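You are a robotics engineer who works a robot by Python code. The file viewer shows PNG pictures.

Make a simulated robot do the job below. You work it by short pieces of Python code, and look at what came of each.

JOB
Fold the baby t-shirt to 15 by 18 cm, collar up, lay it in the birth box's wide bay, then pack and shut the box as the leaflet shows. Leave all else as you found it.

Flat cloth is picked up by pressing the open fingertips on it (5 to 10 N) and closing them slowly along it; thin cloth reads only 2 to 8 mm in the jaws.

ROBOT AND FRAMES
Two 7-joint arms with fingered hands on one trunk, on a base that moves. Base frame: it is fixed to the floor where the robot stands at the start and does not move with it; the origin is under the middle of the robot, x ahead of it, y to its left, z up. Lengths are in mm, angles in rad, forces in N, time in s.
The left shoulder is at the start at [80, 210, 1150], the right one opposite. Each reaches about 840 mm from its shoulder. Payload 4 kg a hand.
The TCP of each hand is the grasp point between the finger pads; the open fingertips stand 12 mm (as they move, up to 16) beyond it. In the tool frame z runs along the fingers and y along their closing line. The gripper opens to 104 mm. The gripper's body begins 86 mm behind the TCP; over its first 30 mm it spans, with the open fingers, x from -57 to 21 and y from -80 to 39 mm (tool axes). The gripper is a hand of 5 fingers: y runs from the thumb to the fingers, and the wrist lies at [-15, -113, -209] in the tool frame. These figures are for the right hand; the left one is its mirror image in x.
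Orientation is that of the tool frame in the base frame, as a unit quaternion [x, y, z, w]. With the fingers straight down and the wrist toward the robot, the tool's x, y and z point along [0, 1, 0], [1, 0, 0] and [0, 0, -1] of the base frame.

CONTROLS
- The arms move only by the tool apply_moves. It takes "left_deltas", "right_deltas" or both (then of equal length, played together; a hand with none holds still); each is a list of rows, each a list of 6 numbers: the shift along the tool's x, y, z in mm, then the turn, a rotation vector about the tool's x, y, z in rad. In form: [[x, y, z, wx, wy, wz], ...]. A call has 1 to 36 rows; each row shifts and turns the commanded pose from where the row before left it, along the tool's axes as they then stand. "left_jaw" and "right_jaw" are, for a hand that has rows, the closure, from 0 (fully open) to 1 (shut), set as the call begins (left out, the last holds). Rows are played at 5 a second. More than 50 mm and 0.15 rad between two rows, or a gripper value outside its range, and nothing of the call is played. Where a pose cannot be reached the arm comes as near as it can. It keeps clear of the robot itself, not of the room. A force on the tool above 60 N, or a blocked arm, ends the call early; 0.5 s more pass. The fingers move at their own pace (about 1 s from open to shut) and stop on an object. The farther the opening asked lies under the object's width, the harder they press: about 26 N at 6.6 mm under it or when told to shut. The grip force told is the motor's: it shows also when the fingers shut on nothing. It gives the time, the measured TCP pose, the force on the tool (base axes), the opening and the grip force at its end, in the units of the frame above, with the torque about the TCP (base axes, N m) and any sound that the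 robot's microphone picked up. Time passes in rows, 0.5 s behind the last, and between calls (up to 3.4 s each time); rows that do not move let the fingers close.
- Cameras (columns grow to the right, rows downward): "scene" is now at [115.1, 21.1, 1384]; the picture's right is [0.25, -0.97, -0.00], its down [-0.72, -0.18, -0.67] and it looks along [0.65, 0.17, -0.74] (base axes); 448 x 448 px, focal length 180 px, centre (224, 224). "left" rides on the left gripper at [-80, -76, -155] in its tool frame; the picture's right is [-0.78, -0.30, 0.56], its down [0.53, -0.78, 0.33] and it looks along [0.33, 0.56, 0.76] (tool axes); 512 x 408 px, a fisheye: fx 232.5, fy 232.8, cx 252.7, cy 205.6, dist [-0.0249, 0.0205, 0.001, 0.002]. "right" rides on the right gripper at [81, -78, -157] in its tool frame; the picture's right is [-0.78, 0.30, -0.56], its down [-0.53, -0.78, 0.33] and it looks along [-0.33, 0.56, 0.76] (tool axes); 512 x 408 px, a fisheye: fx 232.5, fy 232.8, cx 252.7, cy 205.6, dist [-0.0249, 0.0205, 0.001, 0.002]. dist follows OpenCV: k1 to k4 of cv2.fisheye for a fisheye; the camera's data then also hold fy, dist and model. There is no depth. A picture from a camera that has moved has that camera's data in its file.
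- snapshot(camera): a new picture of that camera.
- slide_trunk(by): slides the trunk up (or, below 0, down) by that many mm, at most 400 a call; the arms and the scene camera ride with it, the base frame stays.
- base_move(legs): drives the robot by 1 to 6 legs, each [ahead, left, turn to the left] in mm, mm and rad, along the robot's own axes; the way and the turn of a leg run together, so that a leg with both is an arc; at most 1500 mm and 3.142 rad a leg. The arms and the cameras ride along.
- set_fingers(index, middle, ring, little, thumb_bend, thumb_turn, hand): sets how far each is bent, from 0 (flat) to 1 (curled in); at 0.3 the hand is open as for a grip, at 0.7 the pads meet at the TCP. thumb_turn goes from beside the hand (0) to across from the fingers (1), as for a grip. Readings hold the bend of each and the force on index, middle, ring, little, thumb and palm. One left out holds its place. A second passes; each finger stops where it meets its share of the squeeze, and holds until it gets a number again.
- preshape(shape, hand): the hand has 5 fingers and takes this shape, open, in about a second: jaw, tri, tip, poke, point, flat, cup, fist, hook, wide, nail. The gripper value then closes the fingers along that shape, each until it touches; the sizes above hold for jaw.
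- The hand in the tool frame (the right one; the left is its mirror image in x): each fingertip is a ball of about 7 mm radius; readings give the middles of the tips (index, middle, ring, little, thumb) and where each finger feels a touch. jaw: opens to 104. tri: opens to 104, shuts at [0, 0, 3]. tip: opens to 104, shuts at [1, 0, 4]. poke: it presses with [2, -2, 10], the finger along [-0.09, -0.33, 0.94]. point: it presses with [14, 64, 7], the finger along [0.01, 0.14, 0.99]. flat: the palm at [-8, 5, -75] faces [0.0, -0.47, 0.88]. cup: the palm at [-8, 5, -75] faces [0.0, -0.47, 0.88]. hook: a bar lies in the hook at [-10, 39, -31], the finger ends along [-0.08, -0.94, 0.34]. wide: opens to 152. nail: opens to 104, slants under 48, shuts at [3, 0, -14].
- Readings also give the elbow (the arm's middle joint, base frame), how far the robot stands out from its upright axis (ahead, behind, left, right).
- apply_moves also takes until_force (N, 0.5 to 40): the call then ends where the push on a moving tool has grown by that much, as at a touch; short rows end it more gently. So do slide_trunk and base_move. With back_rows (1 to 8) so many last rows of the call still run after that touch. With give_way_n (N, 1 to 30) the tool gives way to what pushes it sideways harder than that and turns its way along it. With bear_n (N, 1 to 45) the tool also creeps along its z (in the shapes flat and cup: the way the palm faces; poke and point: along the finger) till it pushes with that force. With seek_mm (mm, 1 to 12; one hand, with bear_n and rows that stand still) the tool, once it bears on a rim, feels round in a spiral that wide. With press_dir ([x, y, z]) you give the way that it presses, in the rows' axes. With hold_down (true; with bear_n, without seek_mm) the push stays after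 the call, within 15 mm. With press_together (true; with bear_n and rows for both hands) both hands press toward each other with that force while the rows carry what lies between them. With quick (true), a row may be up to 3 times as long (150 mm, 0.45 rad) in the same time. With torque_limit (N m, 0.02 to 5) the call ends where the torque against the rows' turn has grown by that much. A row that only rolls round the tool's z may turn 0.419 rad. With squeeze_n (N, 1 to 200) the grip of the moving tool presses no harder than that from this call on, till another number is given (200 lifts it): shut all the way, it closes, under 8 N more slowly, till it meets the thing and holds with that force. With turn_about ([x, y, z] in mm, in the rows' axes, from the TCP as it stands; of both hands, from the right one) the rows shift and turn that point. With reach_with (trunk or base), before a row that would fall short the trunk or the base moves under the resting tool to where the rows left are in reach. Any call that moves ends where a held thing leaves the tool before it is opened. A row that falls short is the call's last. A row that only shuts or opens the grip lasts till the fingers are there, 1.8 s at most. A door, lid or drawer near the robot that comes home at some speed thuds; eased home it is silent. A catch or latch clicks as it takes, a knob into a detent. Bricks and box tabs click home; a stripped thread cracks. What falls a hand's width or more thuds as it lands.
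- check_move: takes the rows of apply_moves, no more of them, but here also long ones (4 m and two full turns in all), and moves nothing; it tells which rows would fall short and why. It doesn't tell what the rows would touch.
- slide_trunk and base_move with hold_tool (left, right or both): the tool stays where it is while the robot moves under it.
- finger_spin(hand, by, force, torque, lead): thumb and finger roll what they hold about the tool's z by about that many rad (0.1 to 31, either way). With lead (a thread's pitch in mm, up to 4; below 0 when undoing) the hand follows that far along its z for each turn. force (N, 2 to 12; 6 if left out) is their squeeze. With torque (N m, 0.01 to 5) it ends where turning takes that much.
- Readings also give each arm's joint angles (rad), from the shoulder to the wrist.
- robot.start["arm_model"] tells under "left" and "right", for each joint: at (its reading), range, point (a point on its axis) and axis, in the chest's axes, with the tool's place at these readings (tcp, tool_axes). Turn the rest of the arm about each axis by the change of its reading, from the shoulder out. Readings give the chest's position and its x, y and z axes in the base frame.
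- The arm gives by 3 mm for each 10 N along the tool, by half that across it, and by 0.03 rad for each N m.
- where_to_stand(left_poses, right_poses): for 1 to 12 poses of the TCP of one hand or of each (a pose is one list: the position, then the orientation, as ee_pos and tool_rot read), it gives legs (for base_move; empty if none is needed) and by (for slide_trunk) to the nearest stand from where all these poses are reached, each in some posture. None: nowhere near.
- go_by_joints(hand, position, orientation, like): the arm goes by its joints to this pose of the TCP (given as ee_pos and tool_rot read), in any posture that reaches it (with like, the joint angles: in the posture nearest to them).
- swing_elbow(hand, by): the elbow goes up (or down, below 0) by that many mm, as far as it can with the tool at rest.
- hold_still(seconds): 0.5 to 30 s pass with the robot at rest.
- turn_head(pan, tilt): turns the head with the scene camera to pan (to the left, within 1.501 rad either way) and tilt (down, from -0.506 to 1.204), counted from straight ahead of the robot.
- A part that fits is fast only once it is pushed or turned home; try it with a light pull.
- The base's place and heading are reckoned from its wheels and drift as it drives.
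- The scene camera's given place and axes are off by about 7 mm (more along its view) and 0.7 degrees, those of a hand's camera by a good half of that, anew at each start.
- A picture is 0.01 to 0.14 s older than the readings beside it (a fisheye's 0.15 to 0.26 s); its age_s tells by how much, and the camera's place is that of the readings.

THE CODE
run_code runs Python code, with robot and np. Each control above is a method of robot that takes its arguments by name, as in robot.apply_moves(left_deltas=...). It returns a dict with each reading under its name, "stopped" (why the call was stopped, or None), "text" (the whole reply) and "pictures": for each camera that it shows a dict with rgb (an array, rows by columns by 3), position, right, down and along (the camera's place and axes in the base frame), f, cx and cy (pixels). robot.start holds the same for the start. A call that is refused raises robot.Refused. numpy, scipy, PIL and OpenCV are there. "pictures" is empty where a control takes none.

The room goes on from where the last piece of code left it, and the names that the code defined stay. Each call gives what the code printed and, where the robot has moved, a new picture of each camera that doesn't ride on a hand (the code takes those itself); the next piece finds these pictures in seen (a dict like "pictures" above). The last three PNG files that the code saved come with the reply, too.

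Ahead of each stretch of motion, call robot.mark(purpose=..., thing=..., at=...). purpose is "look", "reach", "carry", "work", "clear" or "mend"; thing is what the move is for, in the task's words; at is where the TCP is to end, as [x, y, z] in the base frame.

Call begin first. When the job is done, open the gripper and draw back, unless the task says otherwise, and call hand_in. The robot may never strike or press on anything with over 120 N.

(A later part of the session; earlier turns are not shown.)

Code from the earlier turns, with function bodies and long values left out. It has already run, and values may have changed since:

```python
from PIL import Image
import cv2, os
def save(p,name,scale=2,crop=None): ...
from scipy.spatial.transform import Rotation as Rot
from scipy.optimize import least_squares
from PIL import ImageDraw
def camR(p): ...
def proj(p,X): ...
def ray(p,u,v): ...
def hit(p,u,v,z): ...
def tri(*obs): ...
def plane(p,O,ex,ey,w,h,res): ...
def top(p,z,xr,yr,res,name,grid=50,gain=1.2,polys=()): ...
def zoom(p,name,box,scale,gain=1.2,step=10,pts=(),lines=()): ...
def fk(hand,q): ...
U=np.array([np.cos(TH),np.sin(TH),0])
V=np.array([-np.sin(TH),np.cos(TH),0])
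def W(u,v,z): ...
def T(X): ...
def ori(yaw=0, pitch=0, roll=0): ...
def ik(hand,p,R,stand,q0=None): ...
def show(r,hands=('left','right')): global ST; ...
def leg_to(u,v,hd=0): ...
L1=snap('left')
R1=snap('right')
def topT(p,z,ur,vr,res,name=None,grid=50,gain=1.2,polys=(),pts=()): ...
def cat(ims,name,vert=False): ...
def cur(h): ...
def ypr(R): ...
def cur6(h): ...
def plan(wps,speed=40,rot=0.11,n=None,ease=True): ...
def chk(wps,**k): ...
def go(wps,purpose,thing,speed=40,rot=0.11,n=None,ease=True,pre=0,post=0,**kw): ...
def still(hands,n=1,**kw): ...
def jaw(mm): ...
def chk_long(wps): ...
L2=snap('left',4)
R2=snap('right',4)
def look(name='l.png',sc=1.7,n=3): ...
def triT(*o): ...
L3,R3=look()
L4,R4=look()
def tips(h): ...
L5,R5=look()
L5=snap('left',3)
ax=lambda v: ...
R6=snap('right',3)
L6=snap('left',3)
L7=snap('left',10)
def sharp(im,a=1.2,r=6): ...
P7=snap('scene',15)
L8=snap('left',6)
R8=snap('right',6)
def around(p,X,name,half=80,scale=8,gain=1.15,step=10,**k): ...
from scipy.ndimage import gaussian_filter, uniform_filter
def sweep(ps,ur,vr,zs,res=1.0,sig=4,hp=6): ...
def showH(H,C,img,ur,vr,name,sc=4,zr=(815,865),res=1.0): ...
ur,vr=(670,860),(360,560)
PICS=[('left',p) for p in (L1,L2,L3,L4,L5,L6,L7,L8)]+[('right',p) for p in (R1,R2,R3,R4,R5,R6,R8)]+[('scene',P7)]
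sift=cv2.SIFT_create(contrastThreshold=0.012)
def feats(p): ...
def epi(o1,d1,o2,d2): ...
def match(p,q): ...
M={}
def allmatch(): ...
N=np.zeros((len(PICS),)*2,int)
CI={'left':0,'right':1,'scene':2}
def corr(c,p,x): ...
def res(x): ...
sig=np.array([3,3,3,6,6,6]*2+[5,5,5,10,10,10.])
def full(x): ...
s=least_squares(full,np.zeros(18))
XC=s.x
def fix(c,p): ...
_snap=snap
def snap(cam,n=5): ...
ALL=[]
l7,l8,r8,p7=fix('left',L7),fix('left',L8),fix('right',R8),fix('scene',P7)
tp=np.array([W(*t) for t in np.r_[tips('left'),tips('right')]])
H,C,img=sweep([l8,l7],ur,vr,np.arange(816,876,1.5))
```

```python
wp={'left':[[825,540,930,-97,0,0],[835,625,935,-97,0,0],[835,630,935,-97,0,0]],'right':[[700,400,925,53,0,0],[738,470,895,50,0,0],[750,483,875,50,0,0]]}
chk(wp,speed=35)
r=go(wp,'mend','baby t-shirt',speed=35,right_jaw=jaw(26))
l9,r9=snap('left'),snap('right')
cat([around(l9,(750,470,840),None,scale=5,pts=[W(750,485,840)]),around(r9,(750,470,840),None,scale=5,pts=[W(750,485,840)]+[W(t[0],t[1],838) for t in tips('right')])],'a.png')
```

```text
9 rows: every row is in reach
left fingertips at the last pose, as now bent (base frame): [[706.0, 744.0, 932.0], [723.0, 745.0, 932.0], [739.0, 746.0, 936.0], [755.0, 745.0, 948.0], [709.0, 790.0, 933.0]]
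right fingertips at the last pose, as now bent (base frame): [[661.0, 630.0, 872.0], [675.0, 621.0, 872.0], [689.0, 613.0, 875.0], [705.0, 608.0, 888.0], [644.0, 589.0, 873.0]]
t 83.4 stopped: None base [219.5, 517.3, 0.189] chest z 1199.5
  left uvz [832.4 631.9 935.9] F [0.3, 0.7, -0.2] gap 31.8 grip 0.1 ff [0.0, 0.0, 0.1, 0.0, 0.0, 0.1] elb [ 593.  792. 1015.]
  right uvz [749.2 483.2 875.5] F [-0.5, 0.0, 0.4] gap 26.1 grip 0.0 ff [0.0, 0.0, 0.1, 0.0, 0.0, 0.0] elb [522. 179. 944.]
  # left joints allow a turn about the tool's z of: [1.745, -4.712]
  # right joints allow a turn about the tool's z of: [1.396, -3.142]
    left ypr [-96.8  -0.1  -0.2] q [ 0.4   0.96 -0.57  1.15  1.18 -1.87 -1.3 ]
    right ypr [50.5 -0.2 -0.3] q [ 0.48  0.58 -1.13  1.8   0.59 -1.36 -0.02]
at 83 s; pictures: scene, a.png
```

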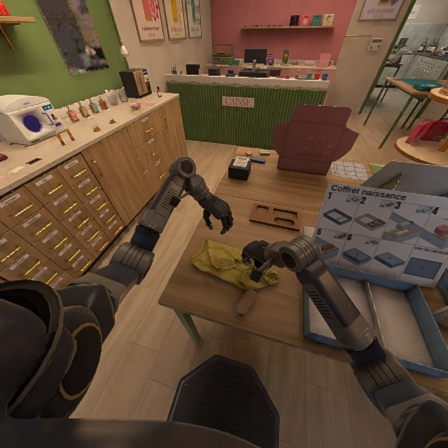

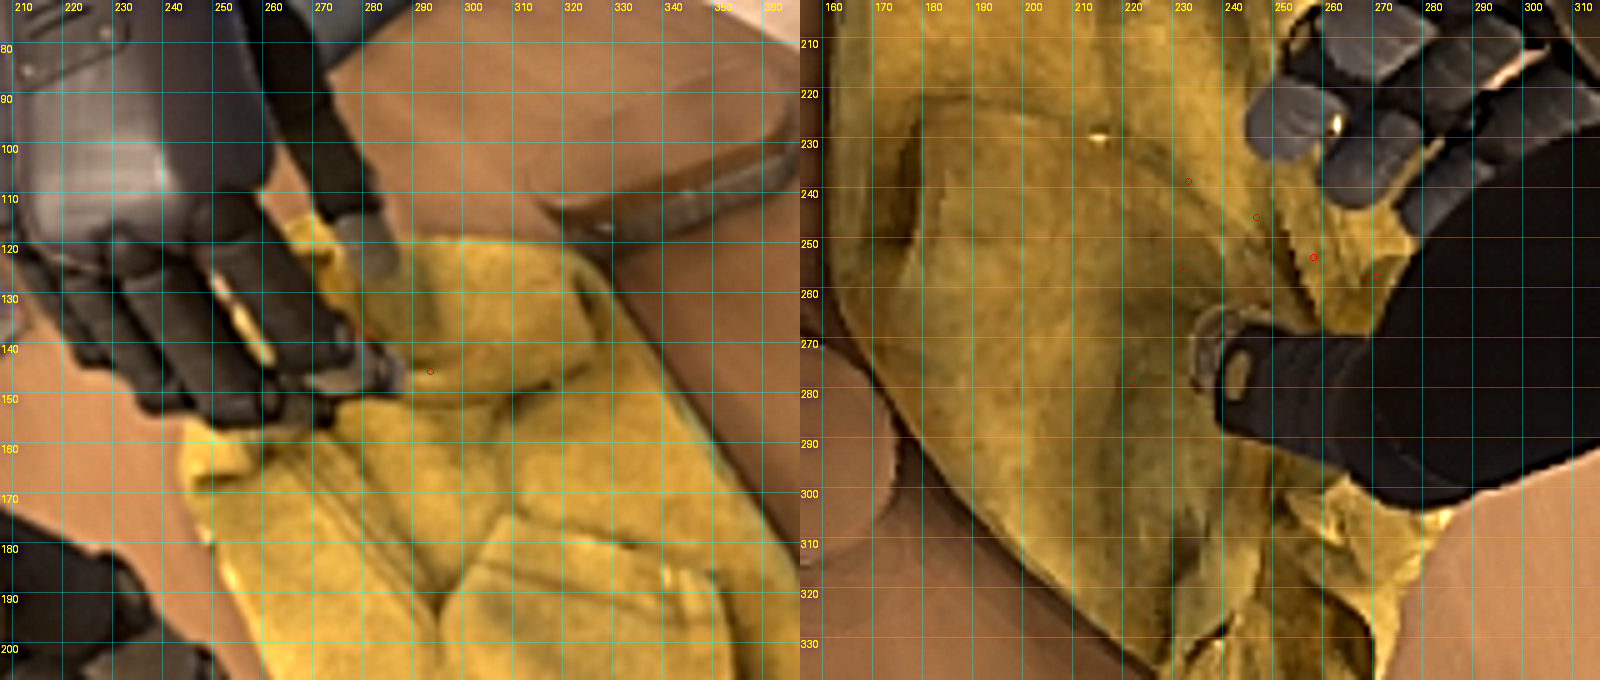

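```python
r=go({'right':[[755,488,855,50,0,0],[755,488,838,50,0,0]]},'mend','baby t-shirt',speed=14)
r=still(['right'],5,right_jaw=1)
r=go({'right':[[753,484,850,50,0,0],[747,468,872,50,0,0]]},'mend','baby t-shirt',speed=14)
l9,r9=snap('left'),snap('right')
cat([around(l9,(750,470,840),None,scale=5),around(r9,(750,470,840),None,half=110,scale=4)],'a.png')
```

```text
t 84.7 stopped: None base [219.5, 517.3, 0.189] chest z 1199.5
  right uvz [756.6 489.6 839.1] F [-0.8, 0.3, 0.1] gap 26.1 grip 0.1 ff [0.0, 0.1, 0.0, 0.1, 0.0, 0.0] elb [507. 187. 937.]
  # right joints allow a turn about the tool's z of: [1.745, -2.793]
    right ypr [50.   0.   0.4] q [ 0.49  0.52 -1.15  1.72  0.55 -1.26 -0.07]
t 86.2 stopped: None base [219.5, 517.3, 0.189] chest z 1199.5
  right uvz [756.6 489.5 838.8] F [-0.5, -0.5, 0.7] gap 0.0 grip 26.1 ff [0.0, 0.0, 0.0, 0.0, 0.0, 0.1] elb [507. 188. 933.]
  # right joints allow a turn about the tool's z of: [1.745, -2.793]
t 87.7 stopped: None base [219.5, 517.3, 0.189] chest z 1199.5
  right uvz [745.  466.2 872.3] F [-0.2, 1.2, 0.2] gap 0.0 grip 25.7 ff [0.0, 0.0, 0.1, 0.0, 0.1, 0.0] elb [505. 178. 938.]
  # right joints allow a turn about the tool's z of: [1.396, -3.142]
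    right ypr [49.8 -0.2 -0.2] q [ 0.55  0.53 -1.13  1.84  0.58 -1.38 -0.07]
at 88 s; pictures: scene, a.png
```

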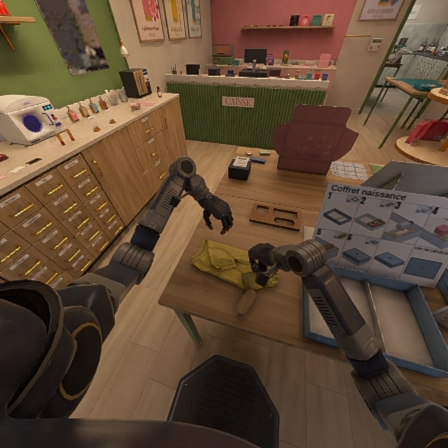

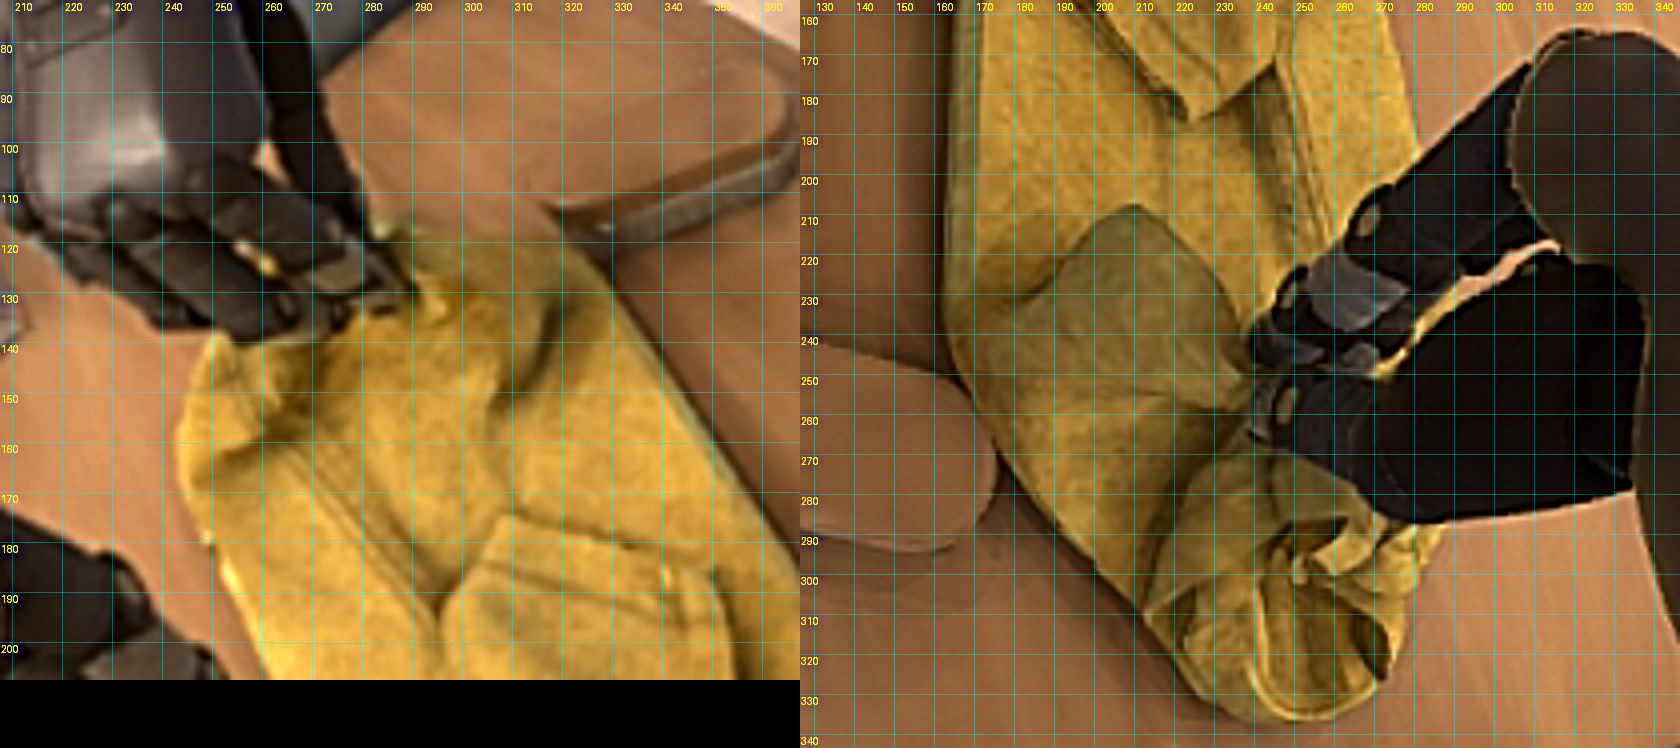

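```python
r=go({'right':[[725,435,886,45,0,0],[695,412,882,35,0,0],[672,405,872,30,0,0]]},'mend','baby t-shirt',speed=18)
l9,r9=snap('left'),snap('right'); p9=snap('scene')
cat([around(l9,(735,450,840),None,scale=5),around(r9,(735,450,840),None,half=110,scale=4)],'a.png')
topT(p9,828,(620,920),(330,780),0.5,'b.png',gain=1.5)
```

```text
t 90.0 stopped: None base [219.5, 517.3, 0.189] chest z 1201.1
  right uvz [672.6 408.2 871.1] F [1.5, 0.2, -0.9] gap 0.0 grip 26.2 ff [0.0, 0.1, 0.0, 0.0, 0.0, 0.0] elb [336. 315. 912.]
  # right joints allow a turn about the tool's z of: [0.349, -4.014]
    right ypr [29.9 -0.   0.1] q [ 1.02 -0.22 -1.25  2.2   0.   -1.51 -0.35]
at 90 s; pictures: scene, a.png, b.png
```

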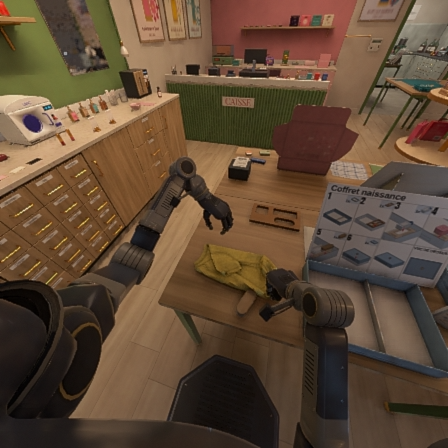

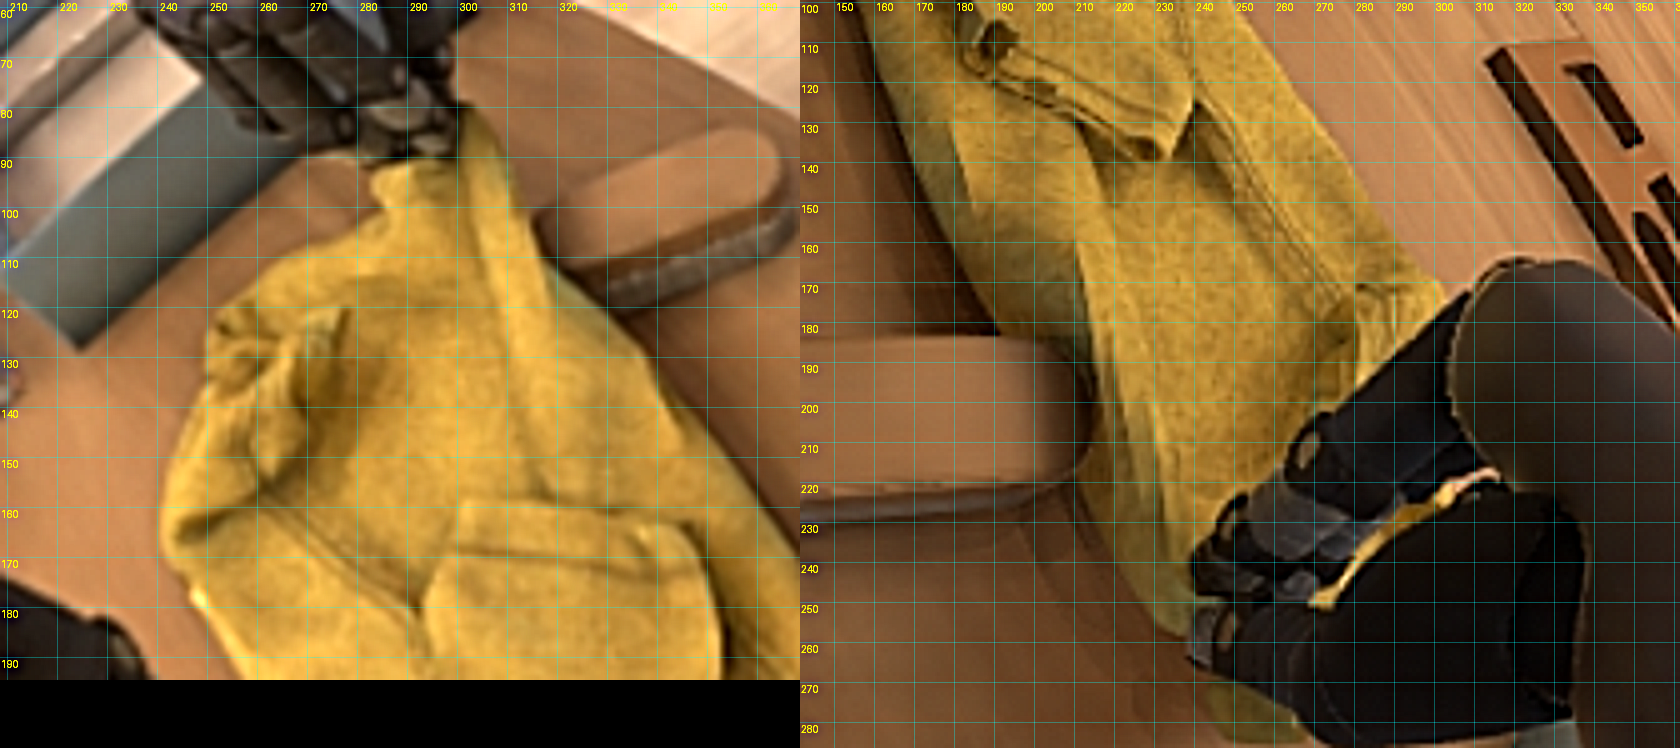

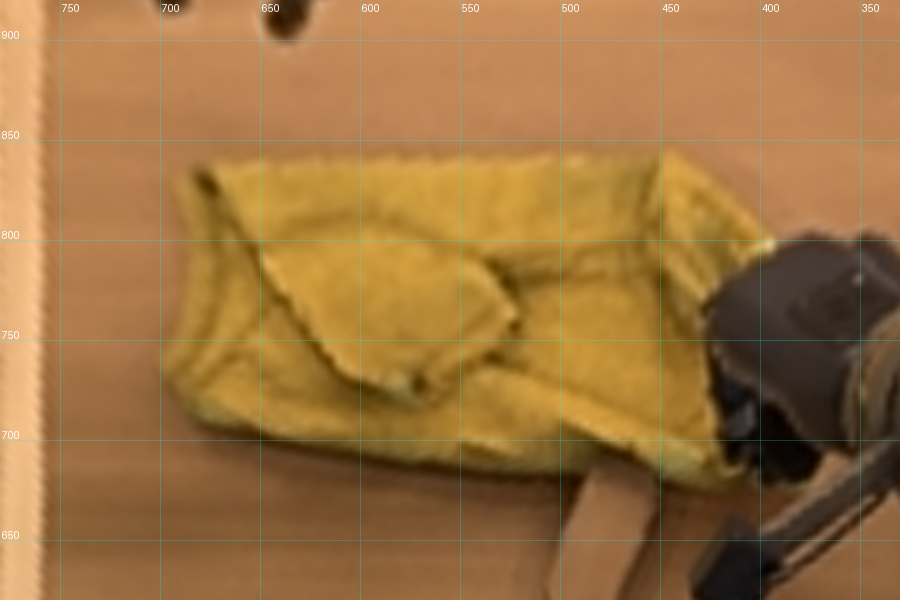

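```python
wp={'left':[[825,520,925,-97,0,0],[808,430,900,-97,0,0]]}
chk(wp,speed=35)
r=go(wp,'mend','baby t-shirt',speed=35,left_jaw=jaw(26))
l10=snap('left')
around(l10,(765,425,840),'l.png',half=95,scale=7)
ur,vr=(660,860),(340,530)
H,C,img=sweep([l10,l9],ur,vr,np.arange(816,886,1.5)); showH(H,C,img,ur,vr,'a.png',zr=(820,870))
```

```text
8 rows: every row is in reach
left fingertips at the last pose, as now bent (base frame): [[717.0, 541.0, 896.0], [734.0, 542.0, 896.0], [749.0, 543.0, 900.0], [765.0, 542.0, 912.0], [720.0, 587.0, 897.0]]
t 93.3 stopped: None base [219.5, 517.3, 0.189] chest z 1200.1
  left uvz [808.5 431.3 898.2] F [-0.2, 0.3, 0.0] gap 26.2 grip 0.0 ff [0.1, 0.0, 0.0, 0.0, 0.0, 0.0] elb [ 607.  705. 1000.]
  # left joints allow a turn about the tool's z of: [1.222, -3.665]
    left ypr [-97.3   0.    0.2] q [ 0.02  0.9  -0.66  1.14  1.09 -1.56 -1.02]
at 93 s; pictures: scene, l.png, a.png
```

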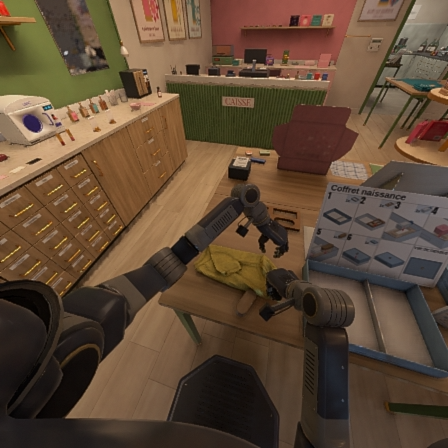

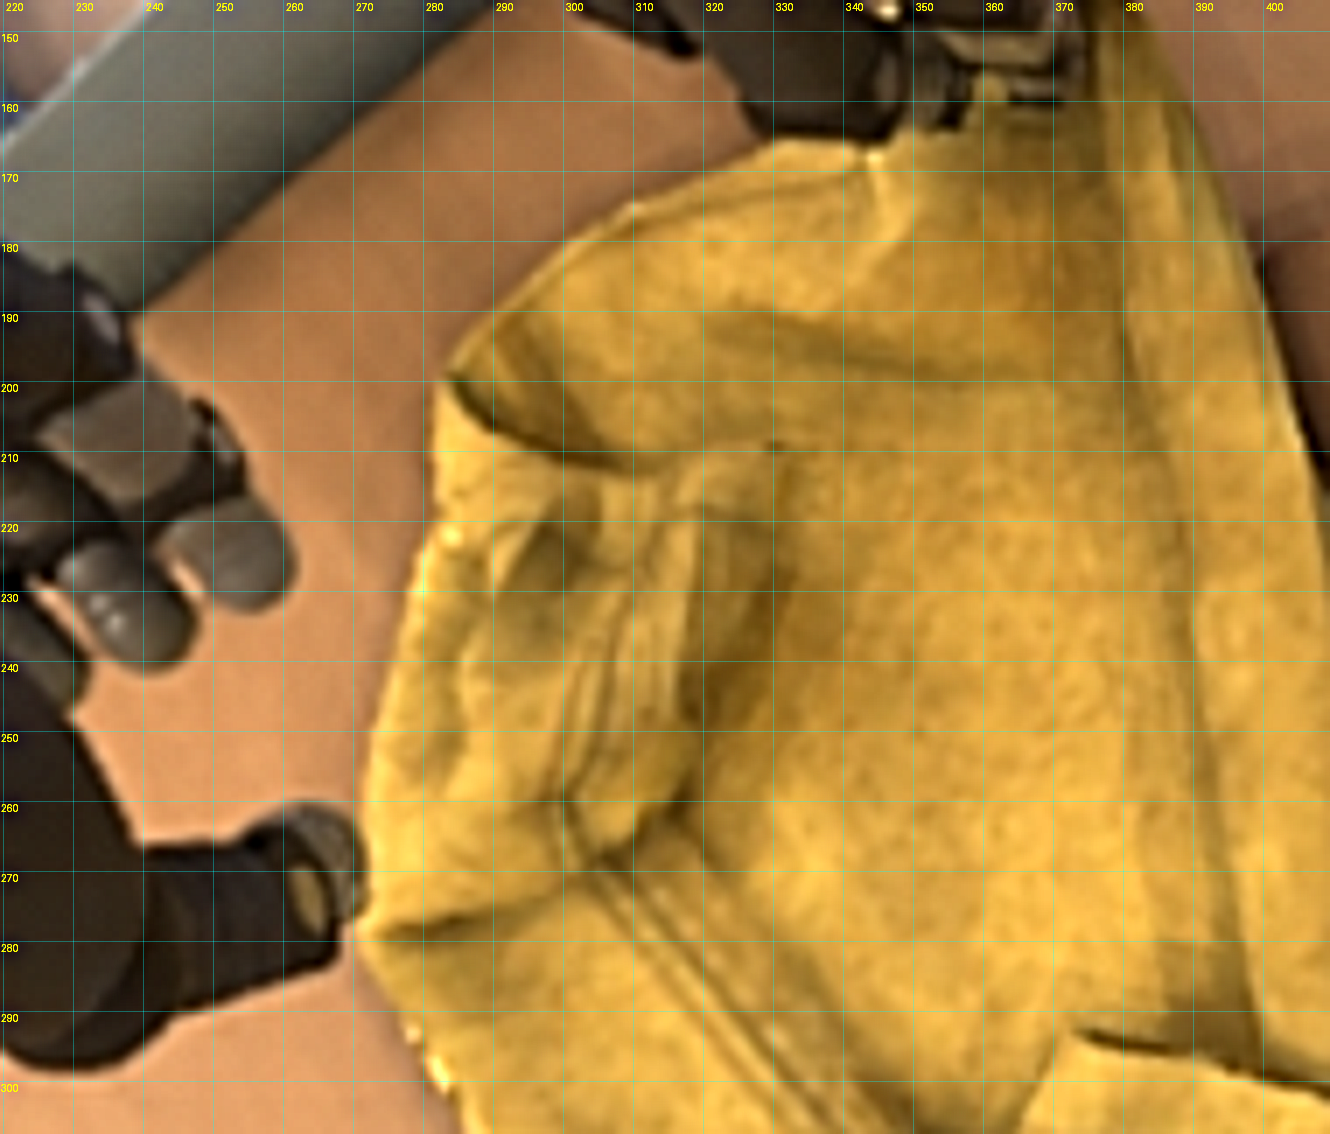

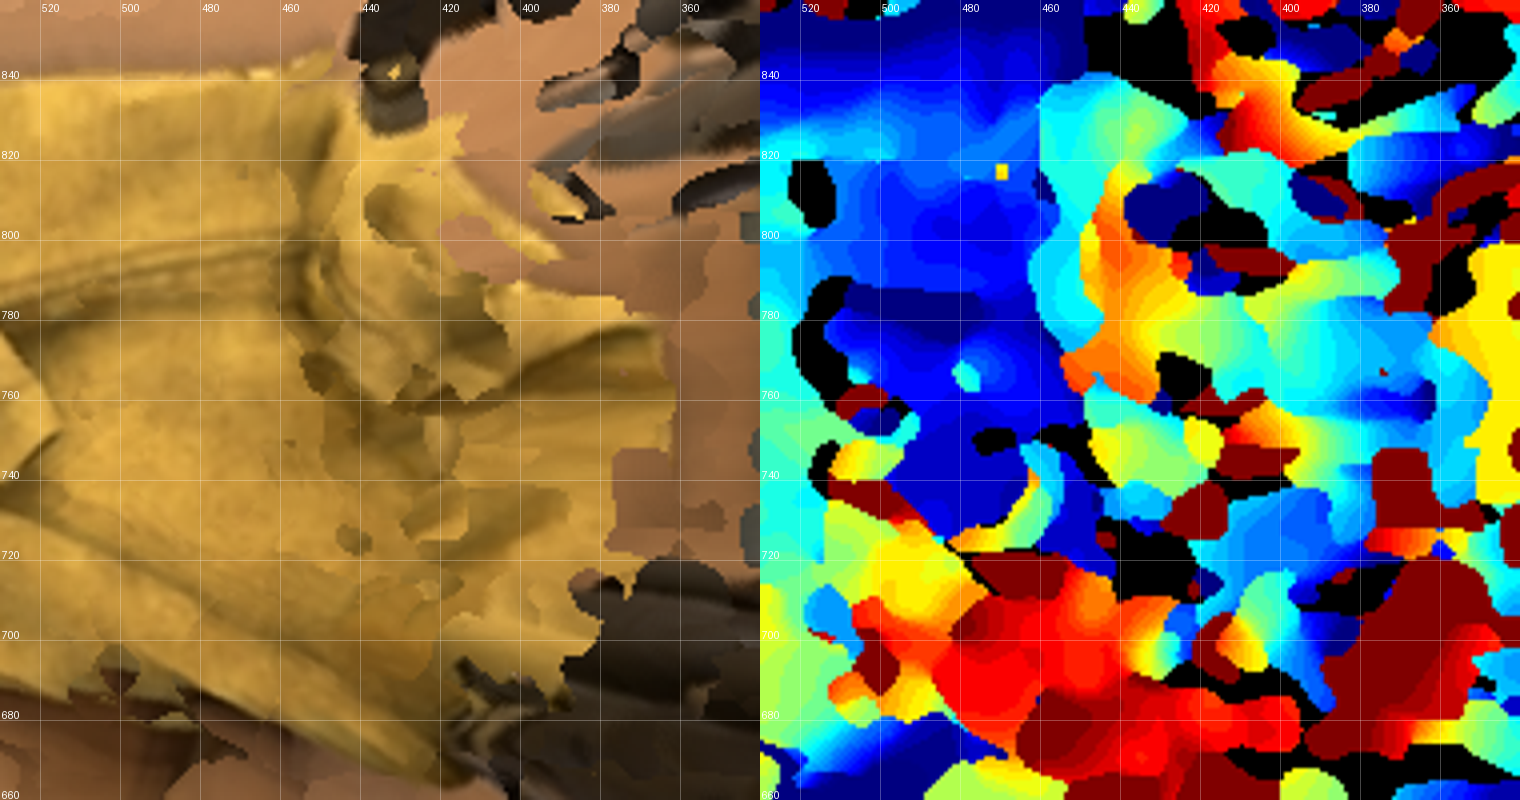

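```python
print('tip',triT((l10,331,209.5),(l9,277,120.5)))
print('tip2',triT((l10,316,213),(l9,268,122)))
print('elbow',triT((l10,304,268),(l9,262,155)))
print('diag end',triT((l10,272,279),(l9,244,167)))
print('hem bend',triT((l10,283,199),(l9,252,122)))
for z in (840,850,860): print(z,T(hit(l10,320,222,z)).round(),T(hit(l10,313,245,z)).round())
```

```text
tip (array([741. , 422.7, 846. ]), [0.5, 0.3])
tip2 (array([754.5, 418.5, 852.9]), [0.0, 0.0])
elbow (array([798.3, 453.1, 837.7]), [0.4, 0.2])
diag end (array([836.7, 441.8, 834.3]), [1.2, 0.8])
hem bend (array([776.7, 371.1, 840.1]), [0.6, 0.4])
840 [758. 423. 840.] [777. 439. 840.]
850 [757. 428. 850.] [775. 443. 850.]
860 [756. 432. 860.] [774. 447. 860.]
at 93 s; pictures: none, as the robot has not moved
```

```python
wp={'left':[[772,429,884,-82,0,0],[762,428,866,-78,0,0],[762,428,842,-78,0,0]],'right':[[670,407,870,30,8,0],[668,406,868,30,14,0],[668,406,868,30,14,0]]}
chk(wp,speed=16)
r=go(wp,'mend','baby t-shirt',speed=16)
r=still(['left'],5,left_jaw=1)
r=go({'left':[[765,426,856,-78,0,0],[785,415,878,-84,0,0]]},'mend','baby t-shirt',speed=14)
l11,r11=snap('left'),snap('right')
cat([around(l11,(760,420,840),None,half=110,scale=4),around(r11,(760,420,840),None,half=110,scale=4)],'a.png')
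```

```text
7 rows: every row is in reach
left fingertips at the last pose, as now bent (base frame): [[678.0, 531.0, 839.0], [694.0, 538.0, 839.0], [709.0, 544.0, 843.0], [725.0, 547.0, 855.0], [668.0, 572.0, 840.0]]
right fingertips at the last pose, as now bent (base frame): [[585.0, 523.0, 866.0], [594.0, 511.0, 864.0], [604.0, 495.0, 868.0], [613.0, 483.0, 881.0], [582.0, 511.0, 864.0]]
t 96.0 stopped: None base [219.5, 517.3, 0.189] chest z 1198.9
  left uvz [761.3 426.9 844.1] F [0.6, -0.5, 0.1] gap 26.2 grip 0.0 ff [0.1, 0.1, 0.0, 0.0, 0.0, 0.0] elb [536. 718. 942.]
  right uvz [667.5 405.1 868.3] F [-0.1, -0.3, -1.3] gap 0.0 grip 25.9 ff [0.1, 0.0, 0.1, 0.1, 0.0, 0.0] elb [255. 329. 938.]
  # left joints allow a turn about the tool's z of: [2.443, -2.269]
  # right joints allow a turn about the tool's z of: [0.0, -5.061]
    left ypr [-78.1   0.    0.1] q [ 0.1   0.58 -0.72  1.45  0.81 -1.38 -0.69]
    right ypr [29.9 14.   0.2] q [ 0.54 -0.47 -0.61  2.27  0.22 -1.11 -0.62]
t 97.5 stopped: None base [219.5, 517.3, 0.189] chest z 1198.9
  left uvz [761.2 426.6 844.5] F [0.0, 0.1, -0.3] gap 0.1 grip 18.9 ff [0.0, 0.1, 0.0, 0.0, 0.0, 0.0] elb [536. 718. 942.]
  # left joints allow a turn about the tool's z of: [2.443, -2.269]
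t 98.8 stopped: None base [219.5, 517.3, 0.189] chest z 1198.9
  left uvz [784.5 417.1 877.9] F [-0.1, 0.1, 0.1] gap 0.1 grip 26.3 ff [0.0, 0.0, 0.1, 0.0, 0.1, 0.0] elb [572. 711. 968.]
  # left joints allow a turn about the tool's z of: [1.571, -3.665]
    left ypr [-83.8   0.    0.1] q [ 0.04  0.74 -0.69  1.34  0.92 -1.44 -0.75]
at 99 s; pictures: scene, a.png
```

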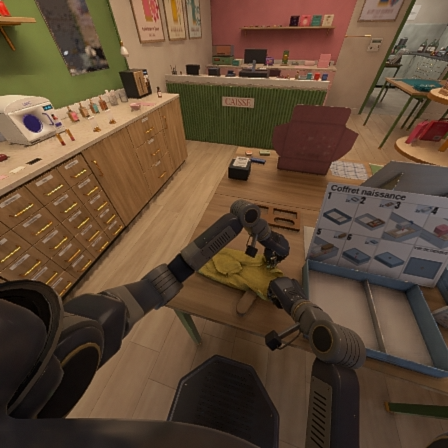

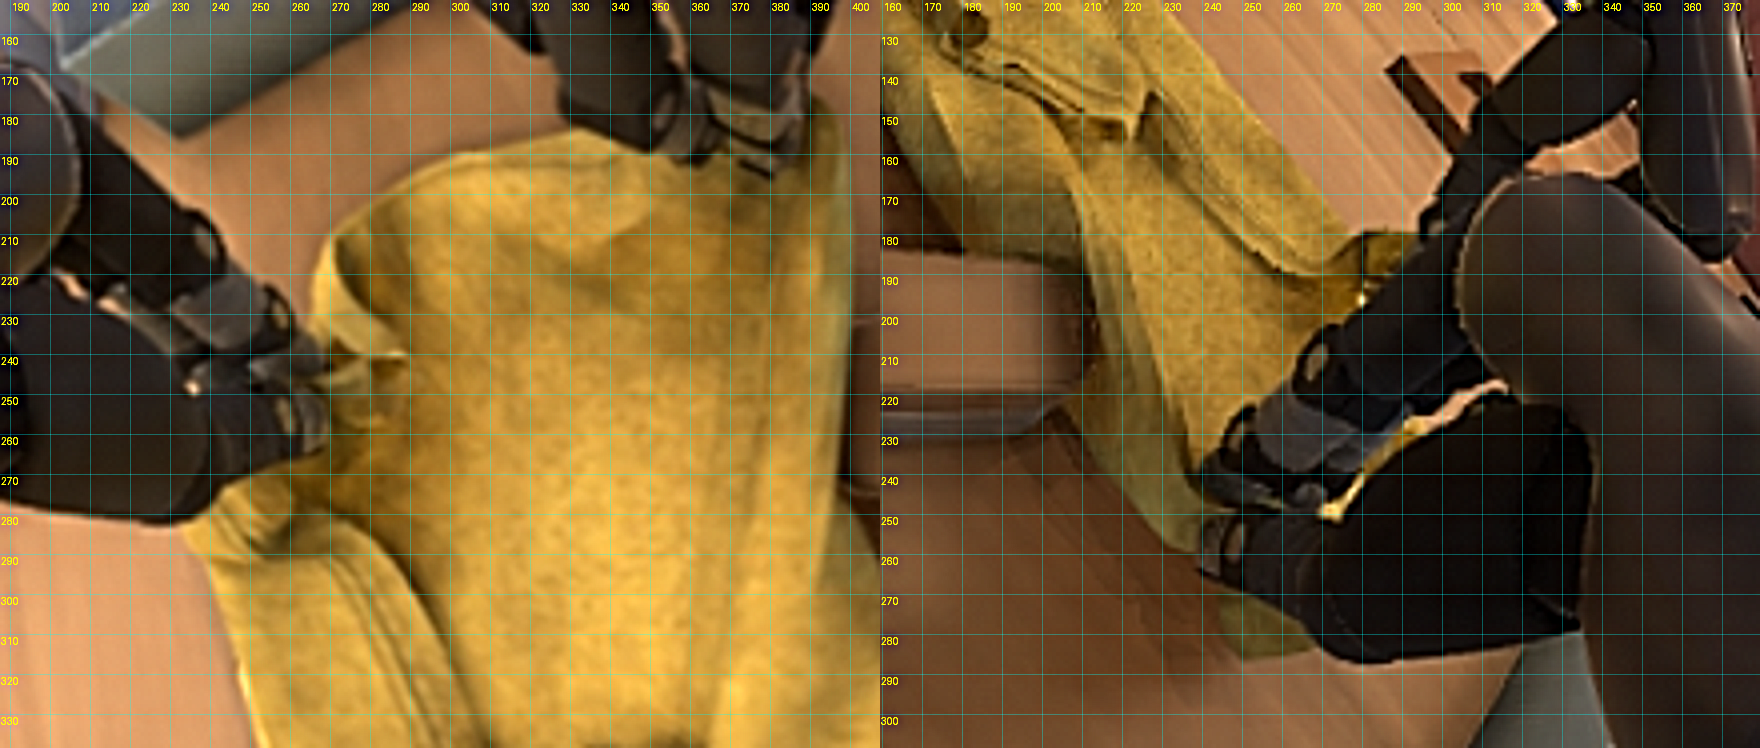

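```python
r=go({'left':[[825,395,885,-90,0,0],[858,383,868,-95,0,0]]},'mend','baby t-shirt',speed=16)
l11,r11,p11=snap('left'),snap('right'),snap('scene')
cat([zoom(l11,None,(170,80,512,408),2.7,step=0),zoom(r11,None,(110,30,400,358),2.7,step=0)],'a.png')
cat([topT(p,828,(620,920),(330,780),0.55,gain=g) for p,g in((p11,1.4),(l11,1))],'b.png')
```

```text
t 100.9 stopped: None base [219.5, 517.3, 0.189] chest z 1200.5
  left uvz [858.6 380.1 866.7] F [-0.2, 0.2, 0.2] gap 0.1 grip 25.8 ff [0.0, 0.0, 0.0, 0.1, 0.0, 0.1] elb [ 634.  654. 1033.]
  # left joints allow a turn about the tool's z of: [0.349, -2.793]
    left ypr [-94.8  -0.4  -0.2] q [-0.18  1.05 -0.62  0.7   1.1  -1.37 -1.14]
at 101 s; pictures: scene, a.png, b.png
```

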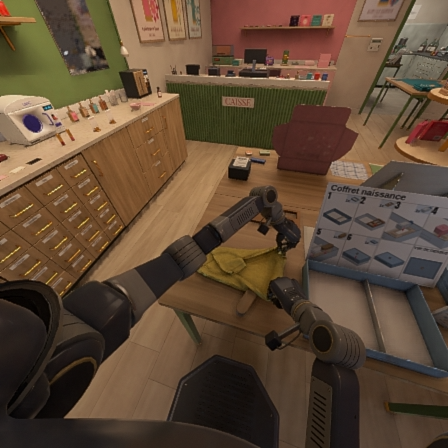

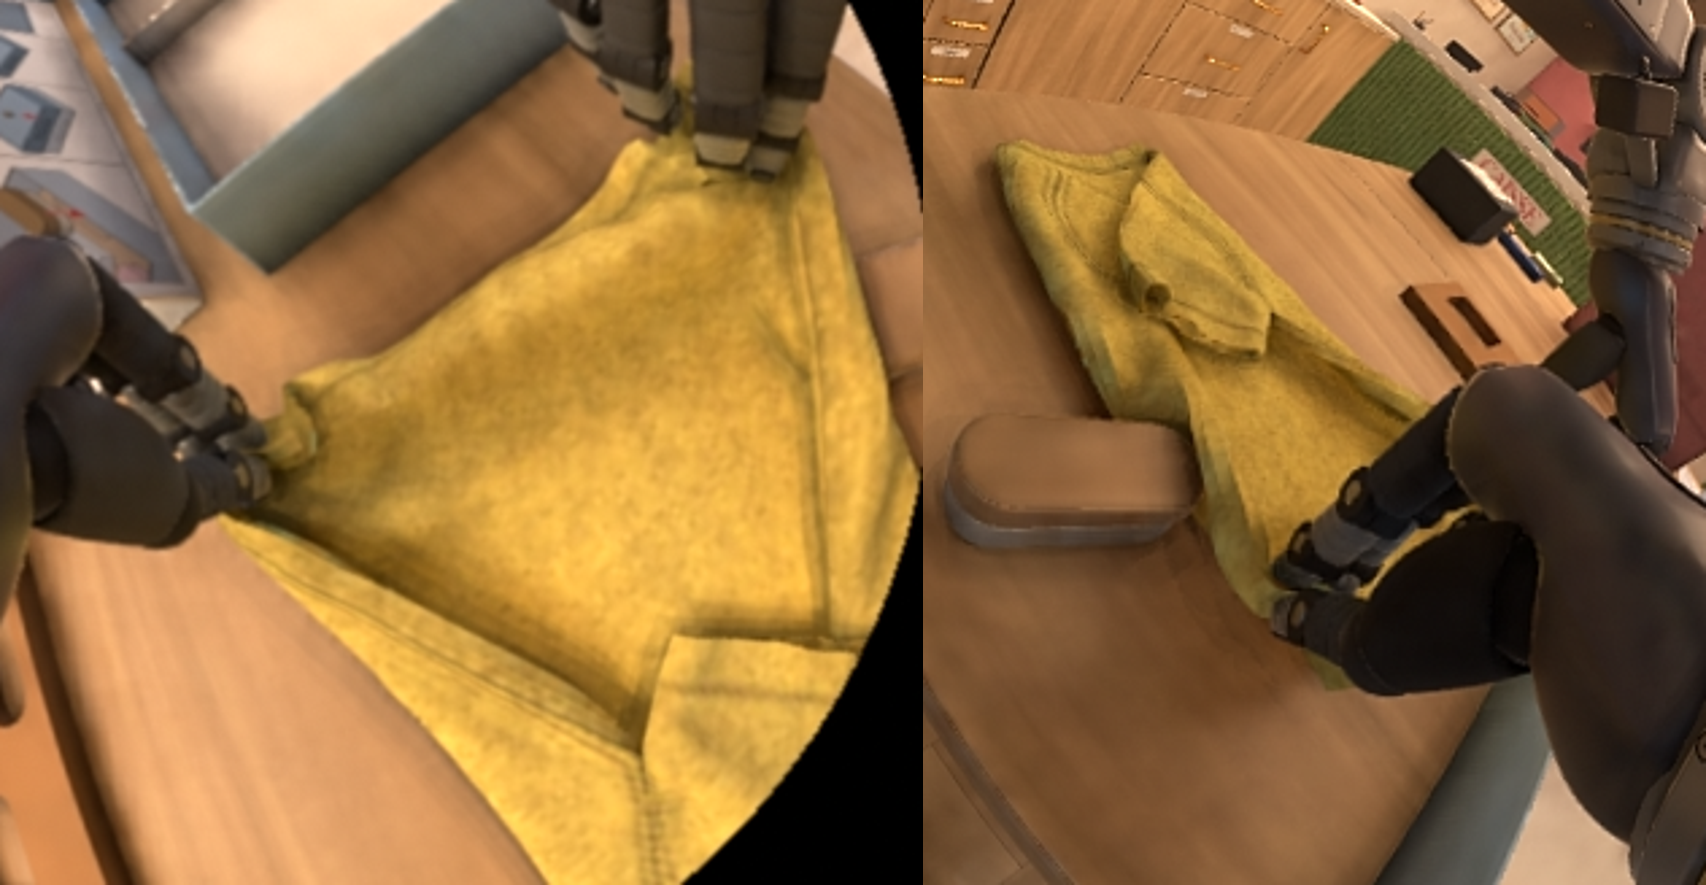

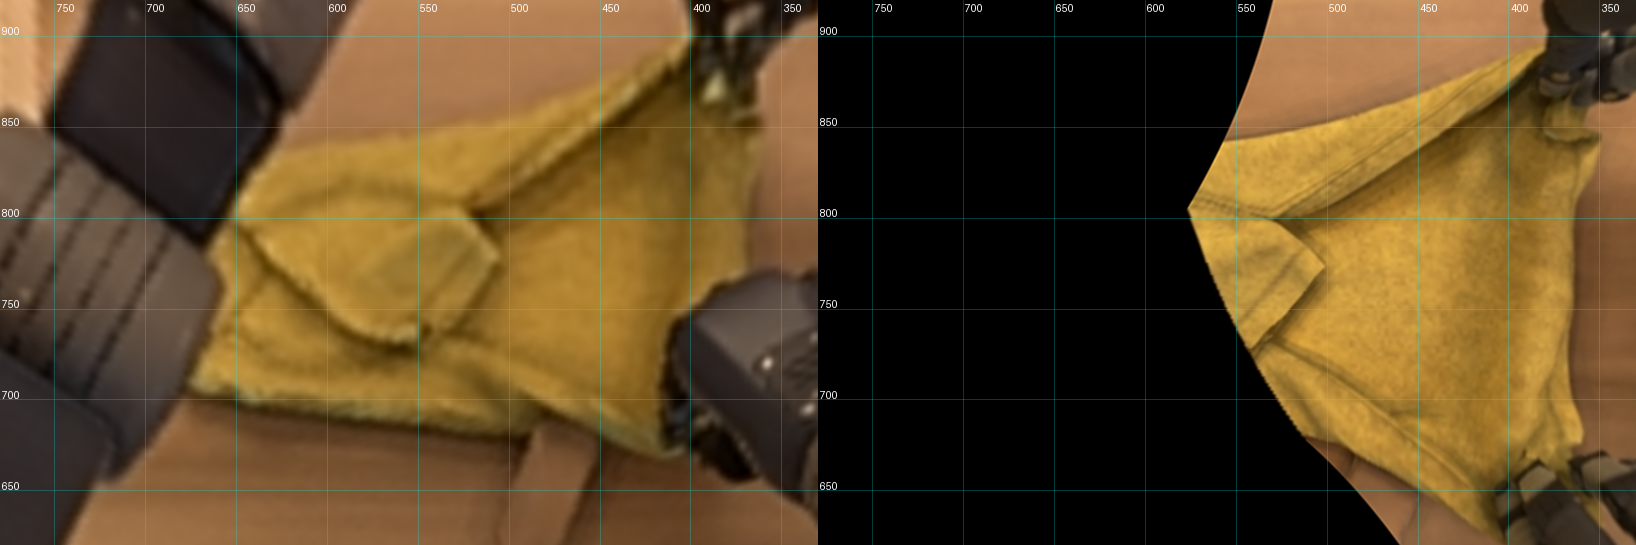

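```python
wp={'left':[[848,382,856,-95,0,0],[830,382,853,-95,0,0],[810,382,843,-95,0,0]],'right':[[674,405,857,30,12,0],[692,405,853,30,11,0],[712,405,843,30,10,0]]}
chk(wp,speed=11)
r=go(wp,'mend','baby t-shirt',speed=11)
l11,r11,p11=snap('left'),snap('right'),snap('scene')
cat([zoom(l11,None,(170,80,512,408),2.7,step=0),zoom(r11,None,(110,30,400,358),2.7,step=0)],'a.png')
cat([topT(p,828,(620,920),(330,780),0.75,gain=g) for p,g in((p11,1.4),(l11,1),(r11,1.1))],'b.png')
```

```text
7 rows: every row is in reach
left fingertips at the last pose, as now bent (base frame): [[726.0, 514.0, 839.0], [741.0, 518.0, 839.0], [759.0, 521.0, 843.0], [775.0, 519.0, 855.0], [730.0, 527.0, 839.0]]
right fingertips at the last pose, as now bent (base frame): [[629.0, 531.0, 840.0], [638.0, 519.0, 839.0], [648.0, 503.0, 843.0], [657.0, 491.0, 856.0], [625.0, 519.0, 839.0]]
t 106.6 stopped: None base [219.5, 517.3, 0.189] chest z 1200.2
  left uvz [811.5 381.9 843.8] F [0.6, 0.0, 0.9] gap 0.1 grip 25.9 ff [0.0, 0.0, 0.1, 0.0, 0.1, 0.0] elb [605. 678. 998.]
  right uvz [711.8 406.5 844.2] F [-0.4, 0.7, 0.3] gap 0.0 grip 26.1 ff [0.0, 0.0, 0.1, 0.0, 0.0, 0.0] elb [312. 300. 910.]
  # left joints allow a turn about the tool's z of: [0.698, -3.142]
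  # right joints allow a turn about the tool's z of: [2.618, -3.142]
    left ypr [-95.2   0.2   0.1] q [-0.11  0.88 -0.68  0.97  1.07 -1.36 -1.04]
    right ypr [30.1 10.6 -0.1] q [ 0.59 -0.23 -0.72  2.09  0.19 -1.16 -0.46]
at 107 s; pictures: scene, a.png, b.png
```

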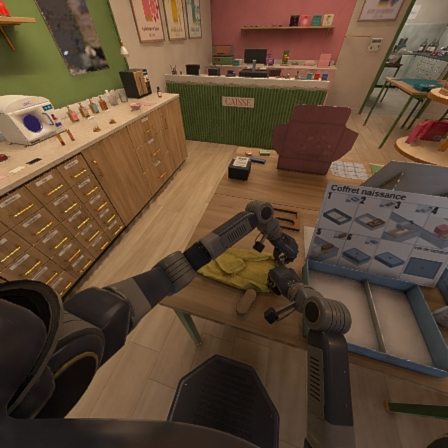

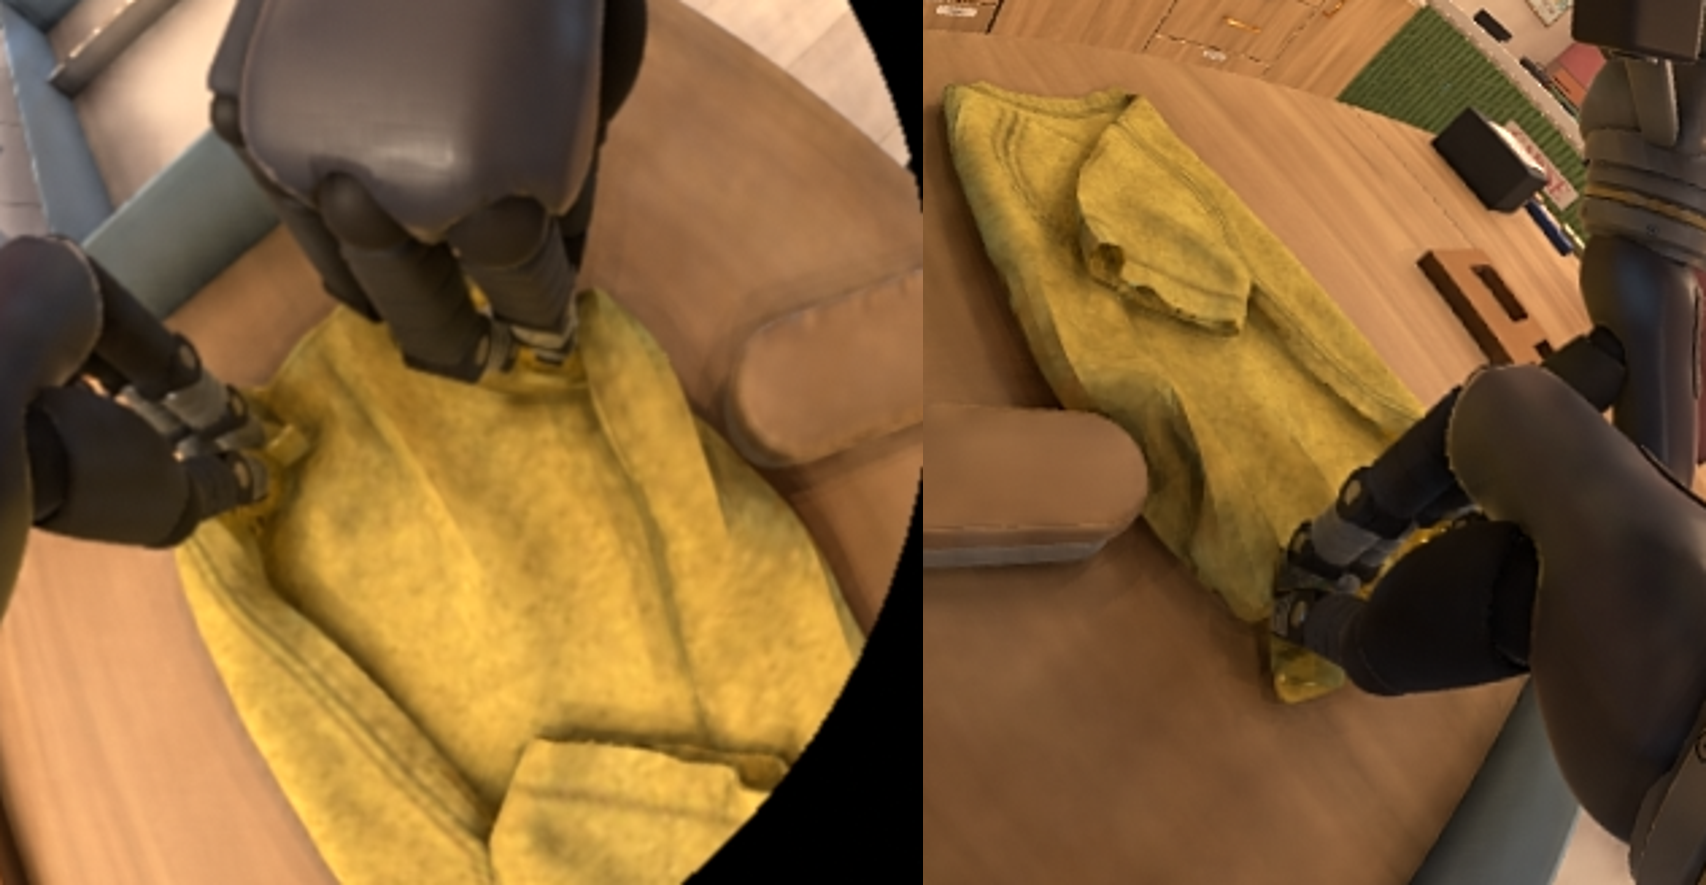

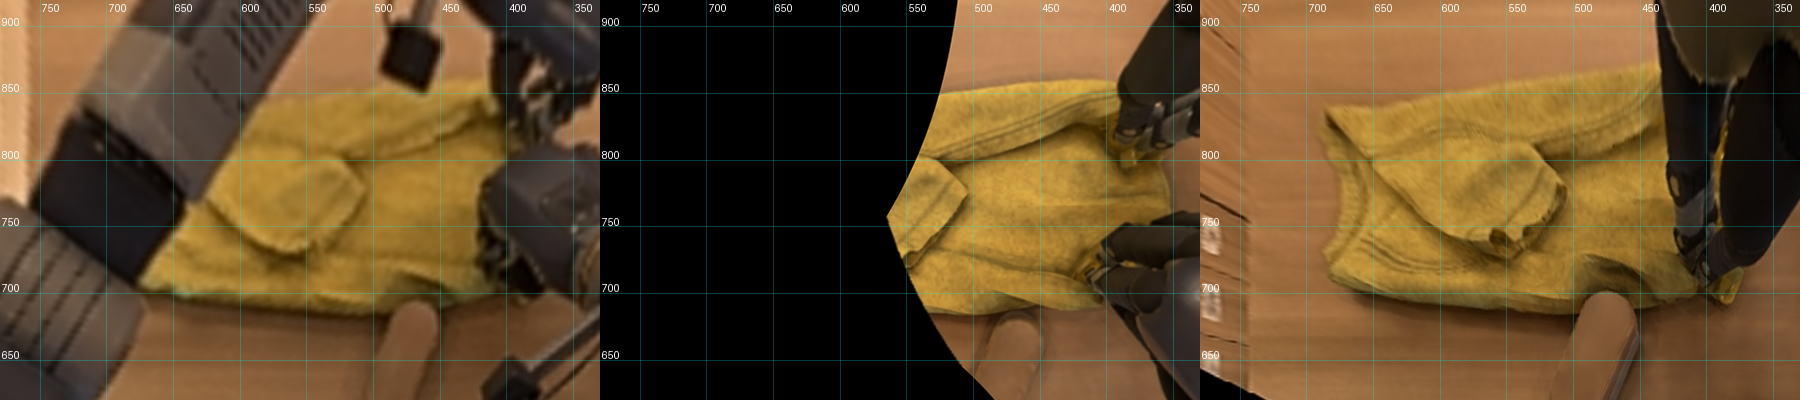

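```python
wp={'right':[[717,403,853,30,12,0],[728,402,842,30,16,0]]}
chk(wp,speed=9)
r=go(wp,'mend','baby t-shirt',speed=9)
r=go({'right':[[724,400,860,30,16,0],[690,385,895,38,10,0],[660,365,910,50,5,0]]},'mend','baby t-shirt',speed=28,pre=3,right_jaw=jaw(22))
r=go({'left':[[805,380,860,-95,0,0],[792,379,856,-95,0,0],[782,379,843,-95,0,0]]},'mend','baby t-shirt',speed=11)
l11,r11,p11=snap('left'),snap('right'),snap('scene')
cat([zoom(l11,None,(170,80,512,408),2.7,step=0),zoom(r11,None,(110,30,400,358),2.7,step=0)],'a.png')
cat([topT(p,828,(620,920),(330,780),0.75,gain=g) for p,g in((p11,1.4),(l11,1),(r11,1.1))],'b.png')
```

```text
5 rows: every row is in reach
right fingertips at the last pose, as now bent (base frame): [[646.0, 530.0, 838.0], [655.0, 518.0, 837.0], [665.0, 501.0, 840.0], [673.0, 489.0, 853.0], [643.0, 518.0, 837.0]]
t 111.9 stopped: None base [219.5, 517.3, 0.189] chest z 1200.2
  right uvz [728.2 400.6 841.2] F [-1.0, 0.8, 1.1] gap 0.0 grip 26.0 ff [0.1, 0.1, 0.0, 0.0, 0.1, 0.0] elb [305. 308. 914.]
  # right joints allow a turn about the tool's z of: [0.349, -4.538]
    right ypr [29.9 15.7  0.1] q [ 0.6  -0.26 -0.65  2.06  0.31 -1.04 -0.58]
t 115.6 stopped: None base [219.5, 517.3, 0.189] chest z 1200.2
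  right uvz [659.1 365.3 909.8] F [-0.2, 0.3, 0.5] gap 22.3 grip 0.0 ff [0.1, 0.0, 0.0, 0.0, 0.1, 0.0] elb [366. 266. 899.]
  # right joints allow a turn about the tool's z of: [1.396, -3.665]
    right ypr [49.8  5.1 -0.3] q [ 0.64 -0.01 -0.57  2.28  0.57 -1.74 -0.68]
t 117.2 stopped: None base [219.5, 517.3, 0.189] chest z 1200.2
  left uvz [780.7 379.  842.5] F [0.6, 0.3, 0.7] gap 0.1 grip 26.2 ff [0.0, 0.1, 0.1, 0.0, 0.0, 0.1] elb [589. 684. 979.]
  # left joints allow a turn about the tool's z of: [1.047, -1.396]
    left ypr [-95.2   0.2   0.1] q [-0.08  0.8  -0.7   1.12  1.02 -1.38 -0.97]
at 117 s; pictures: scene, a.png, b.png
```

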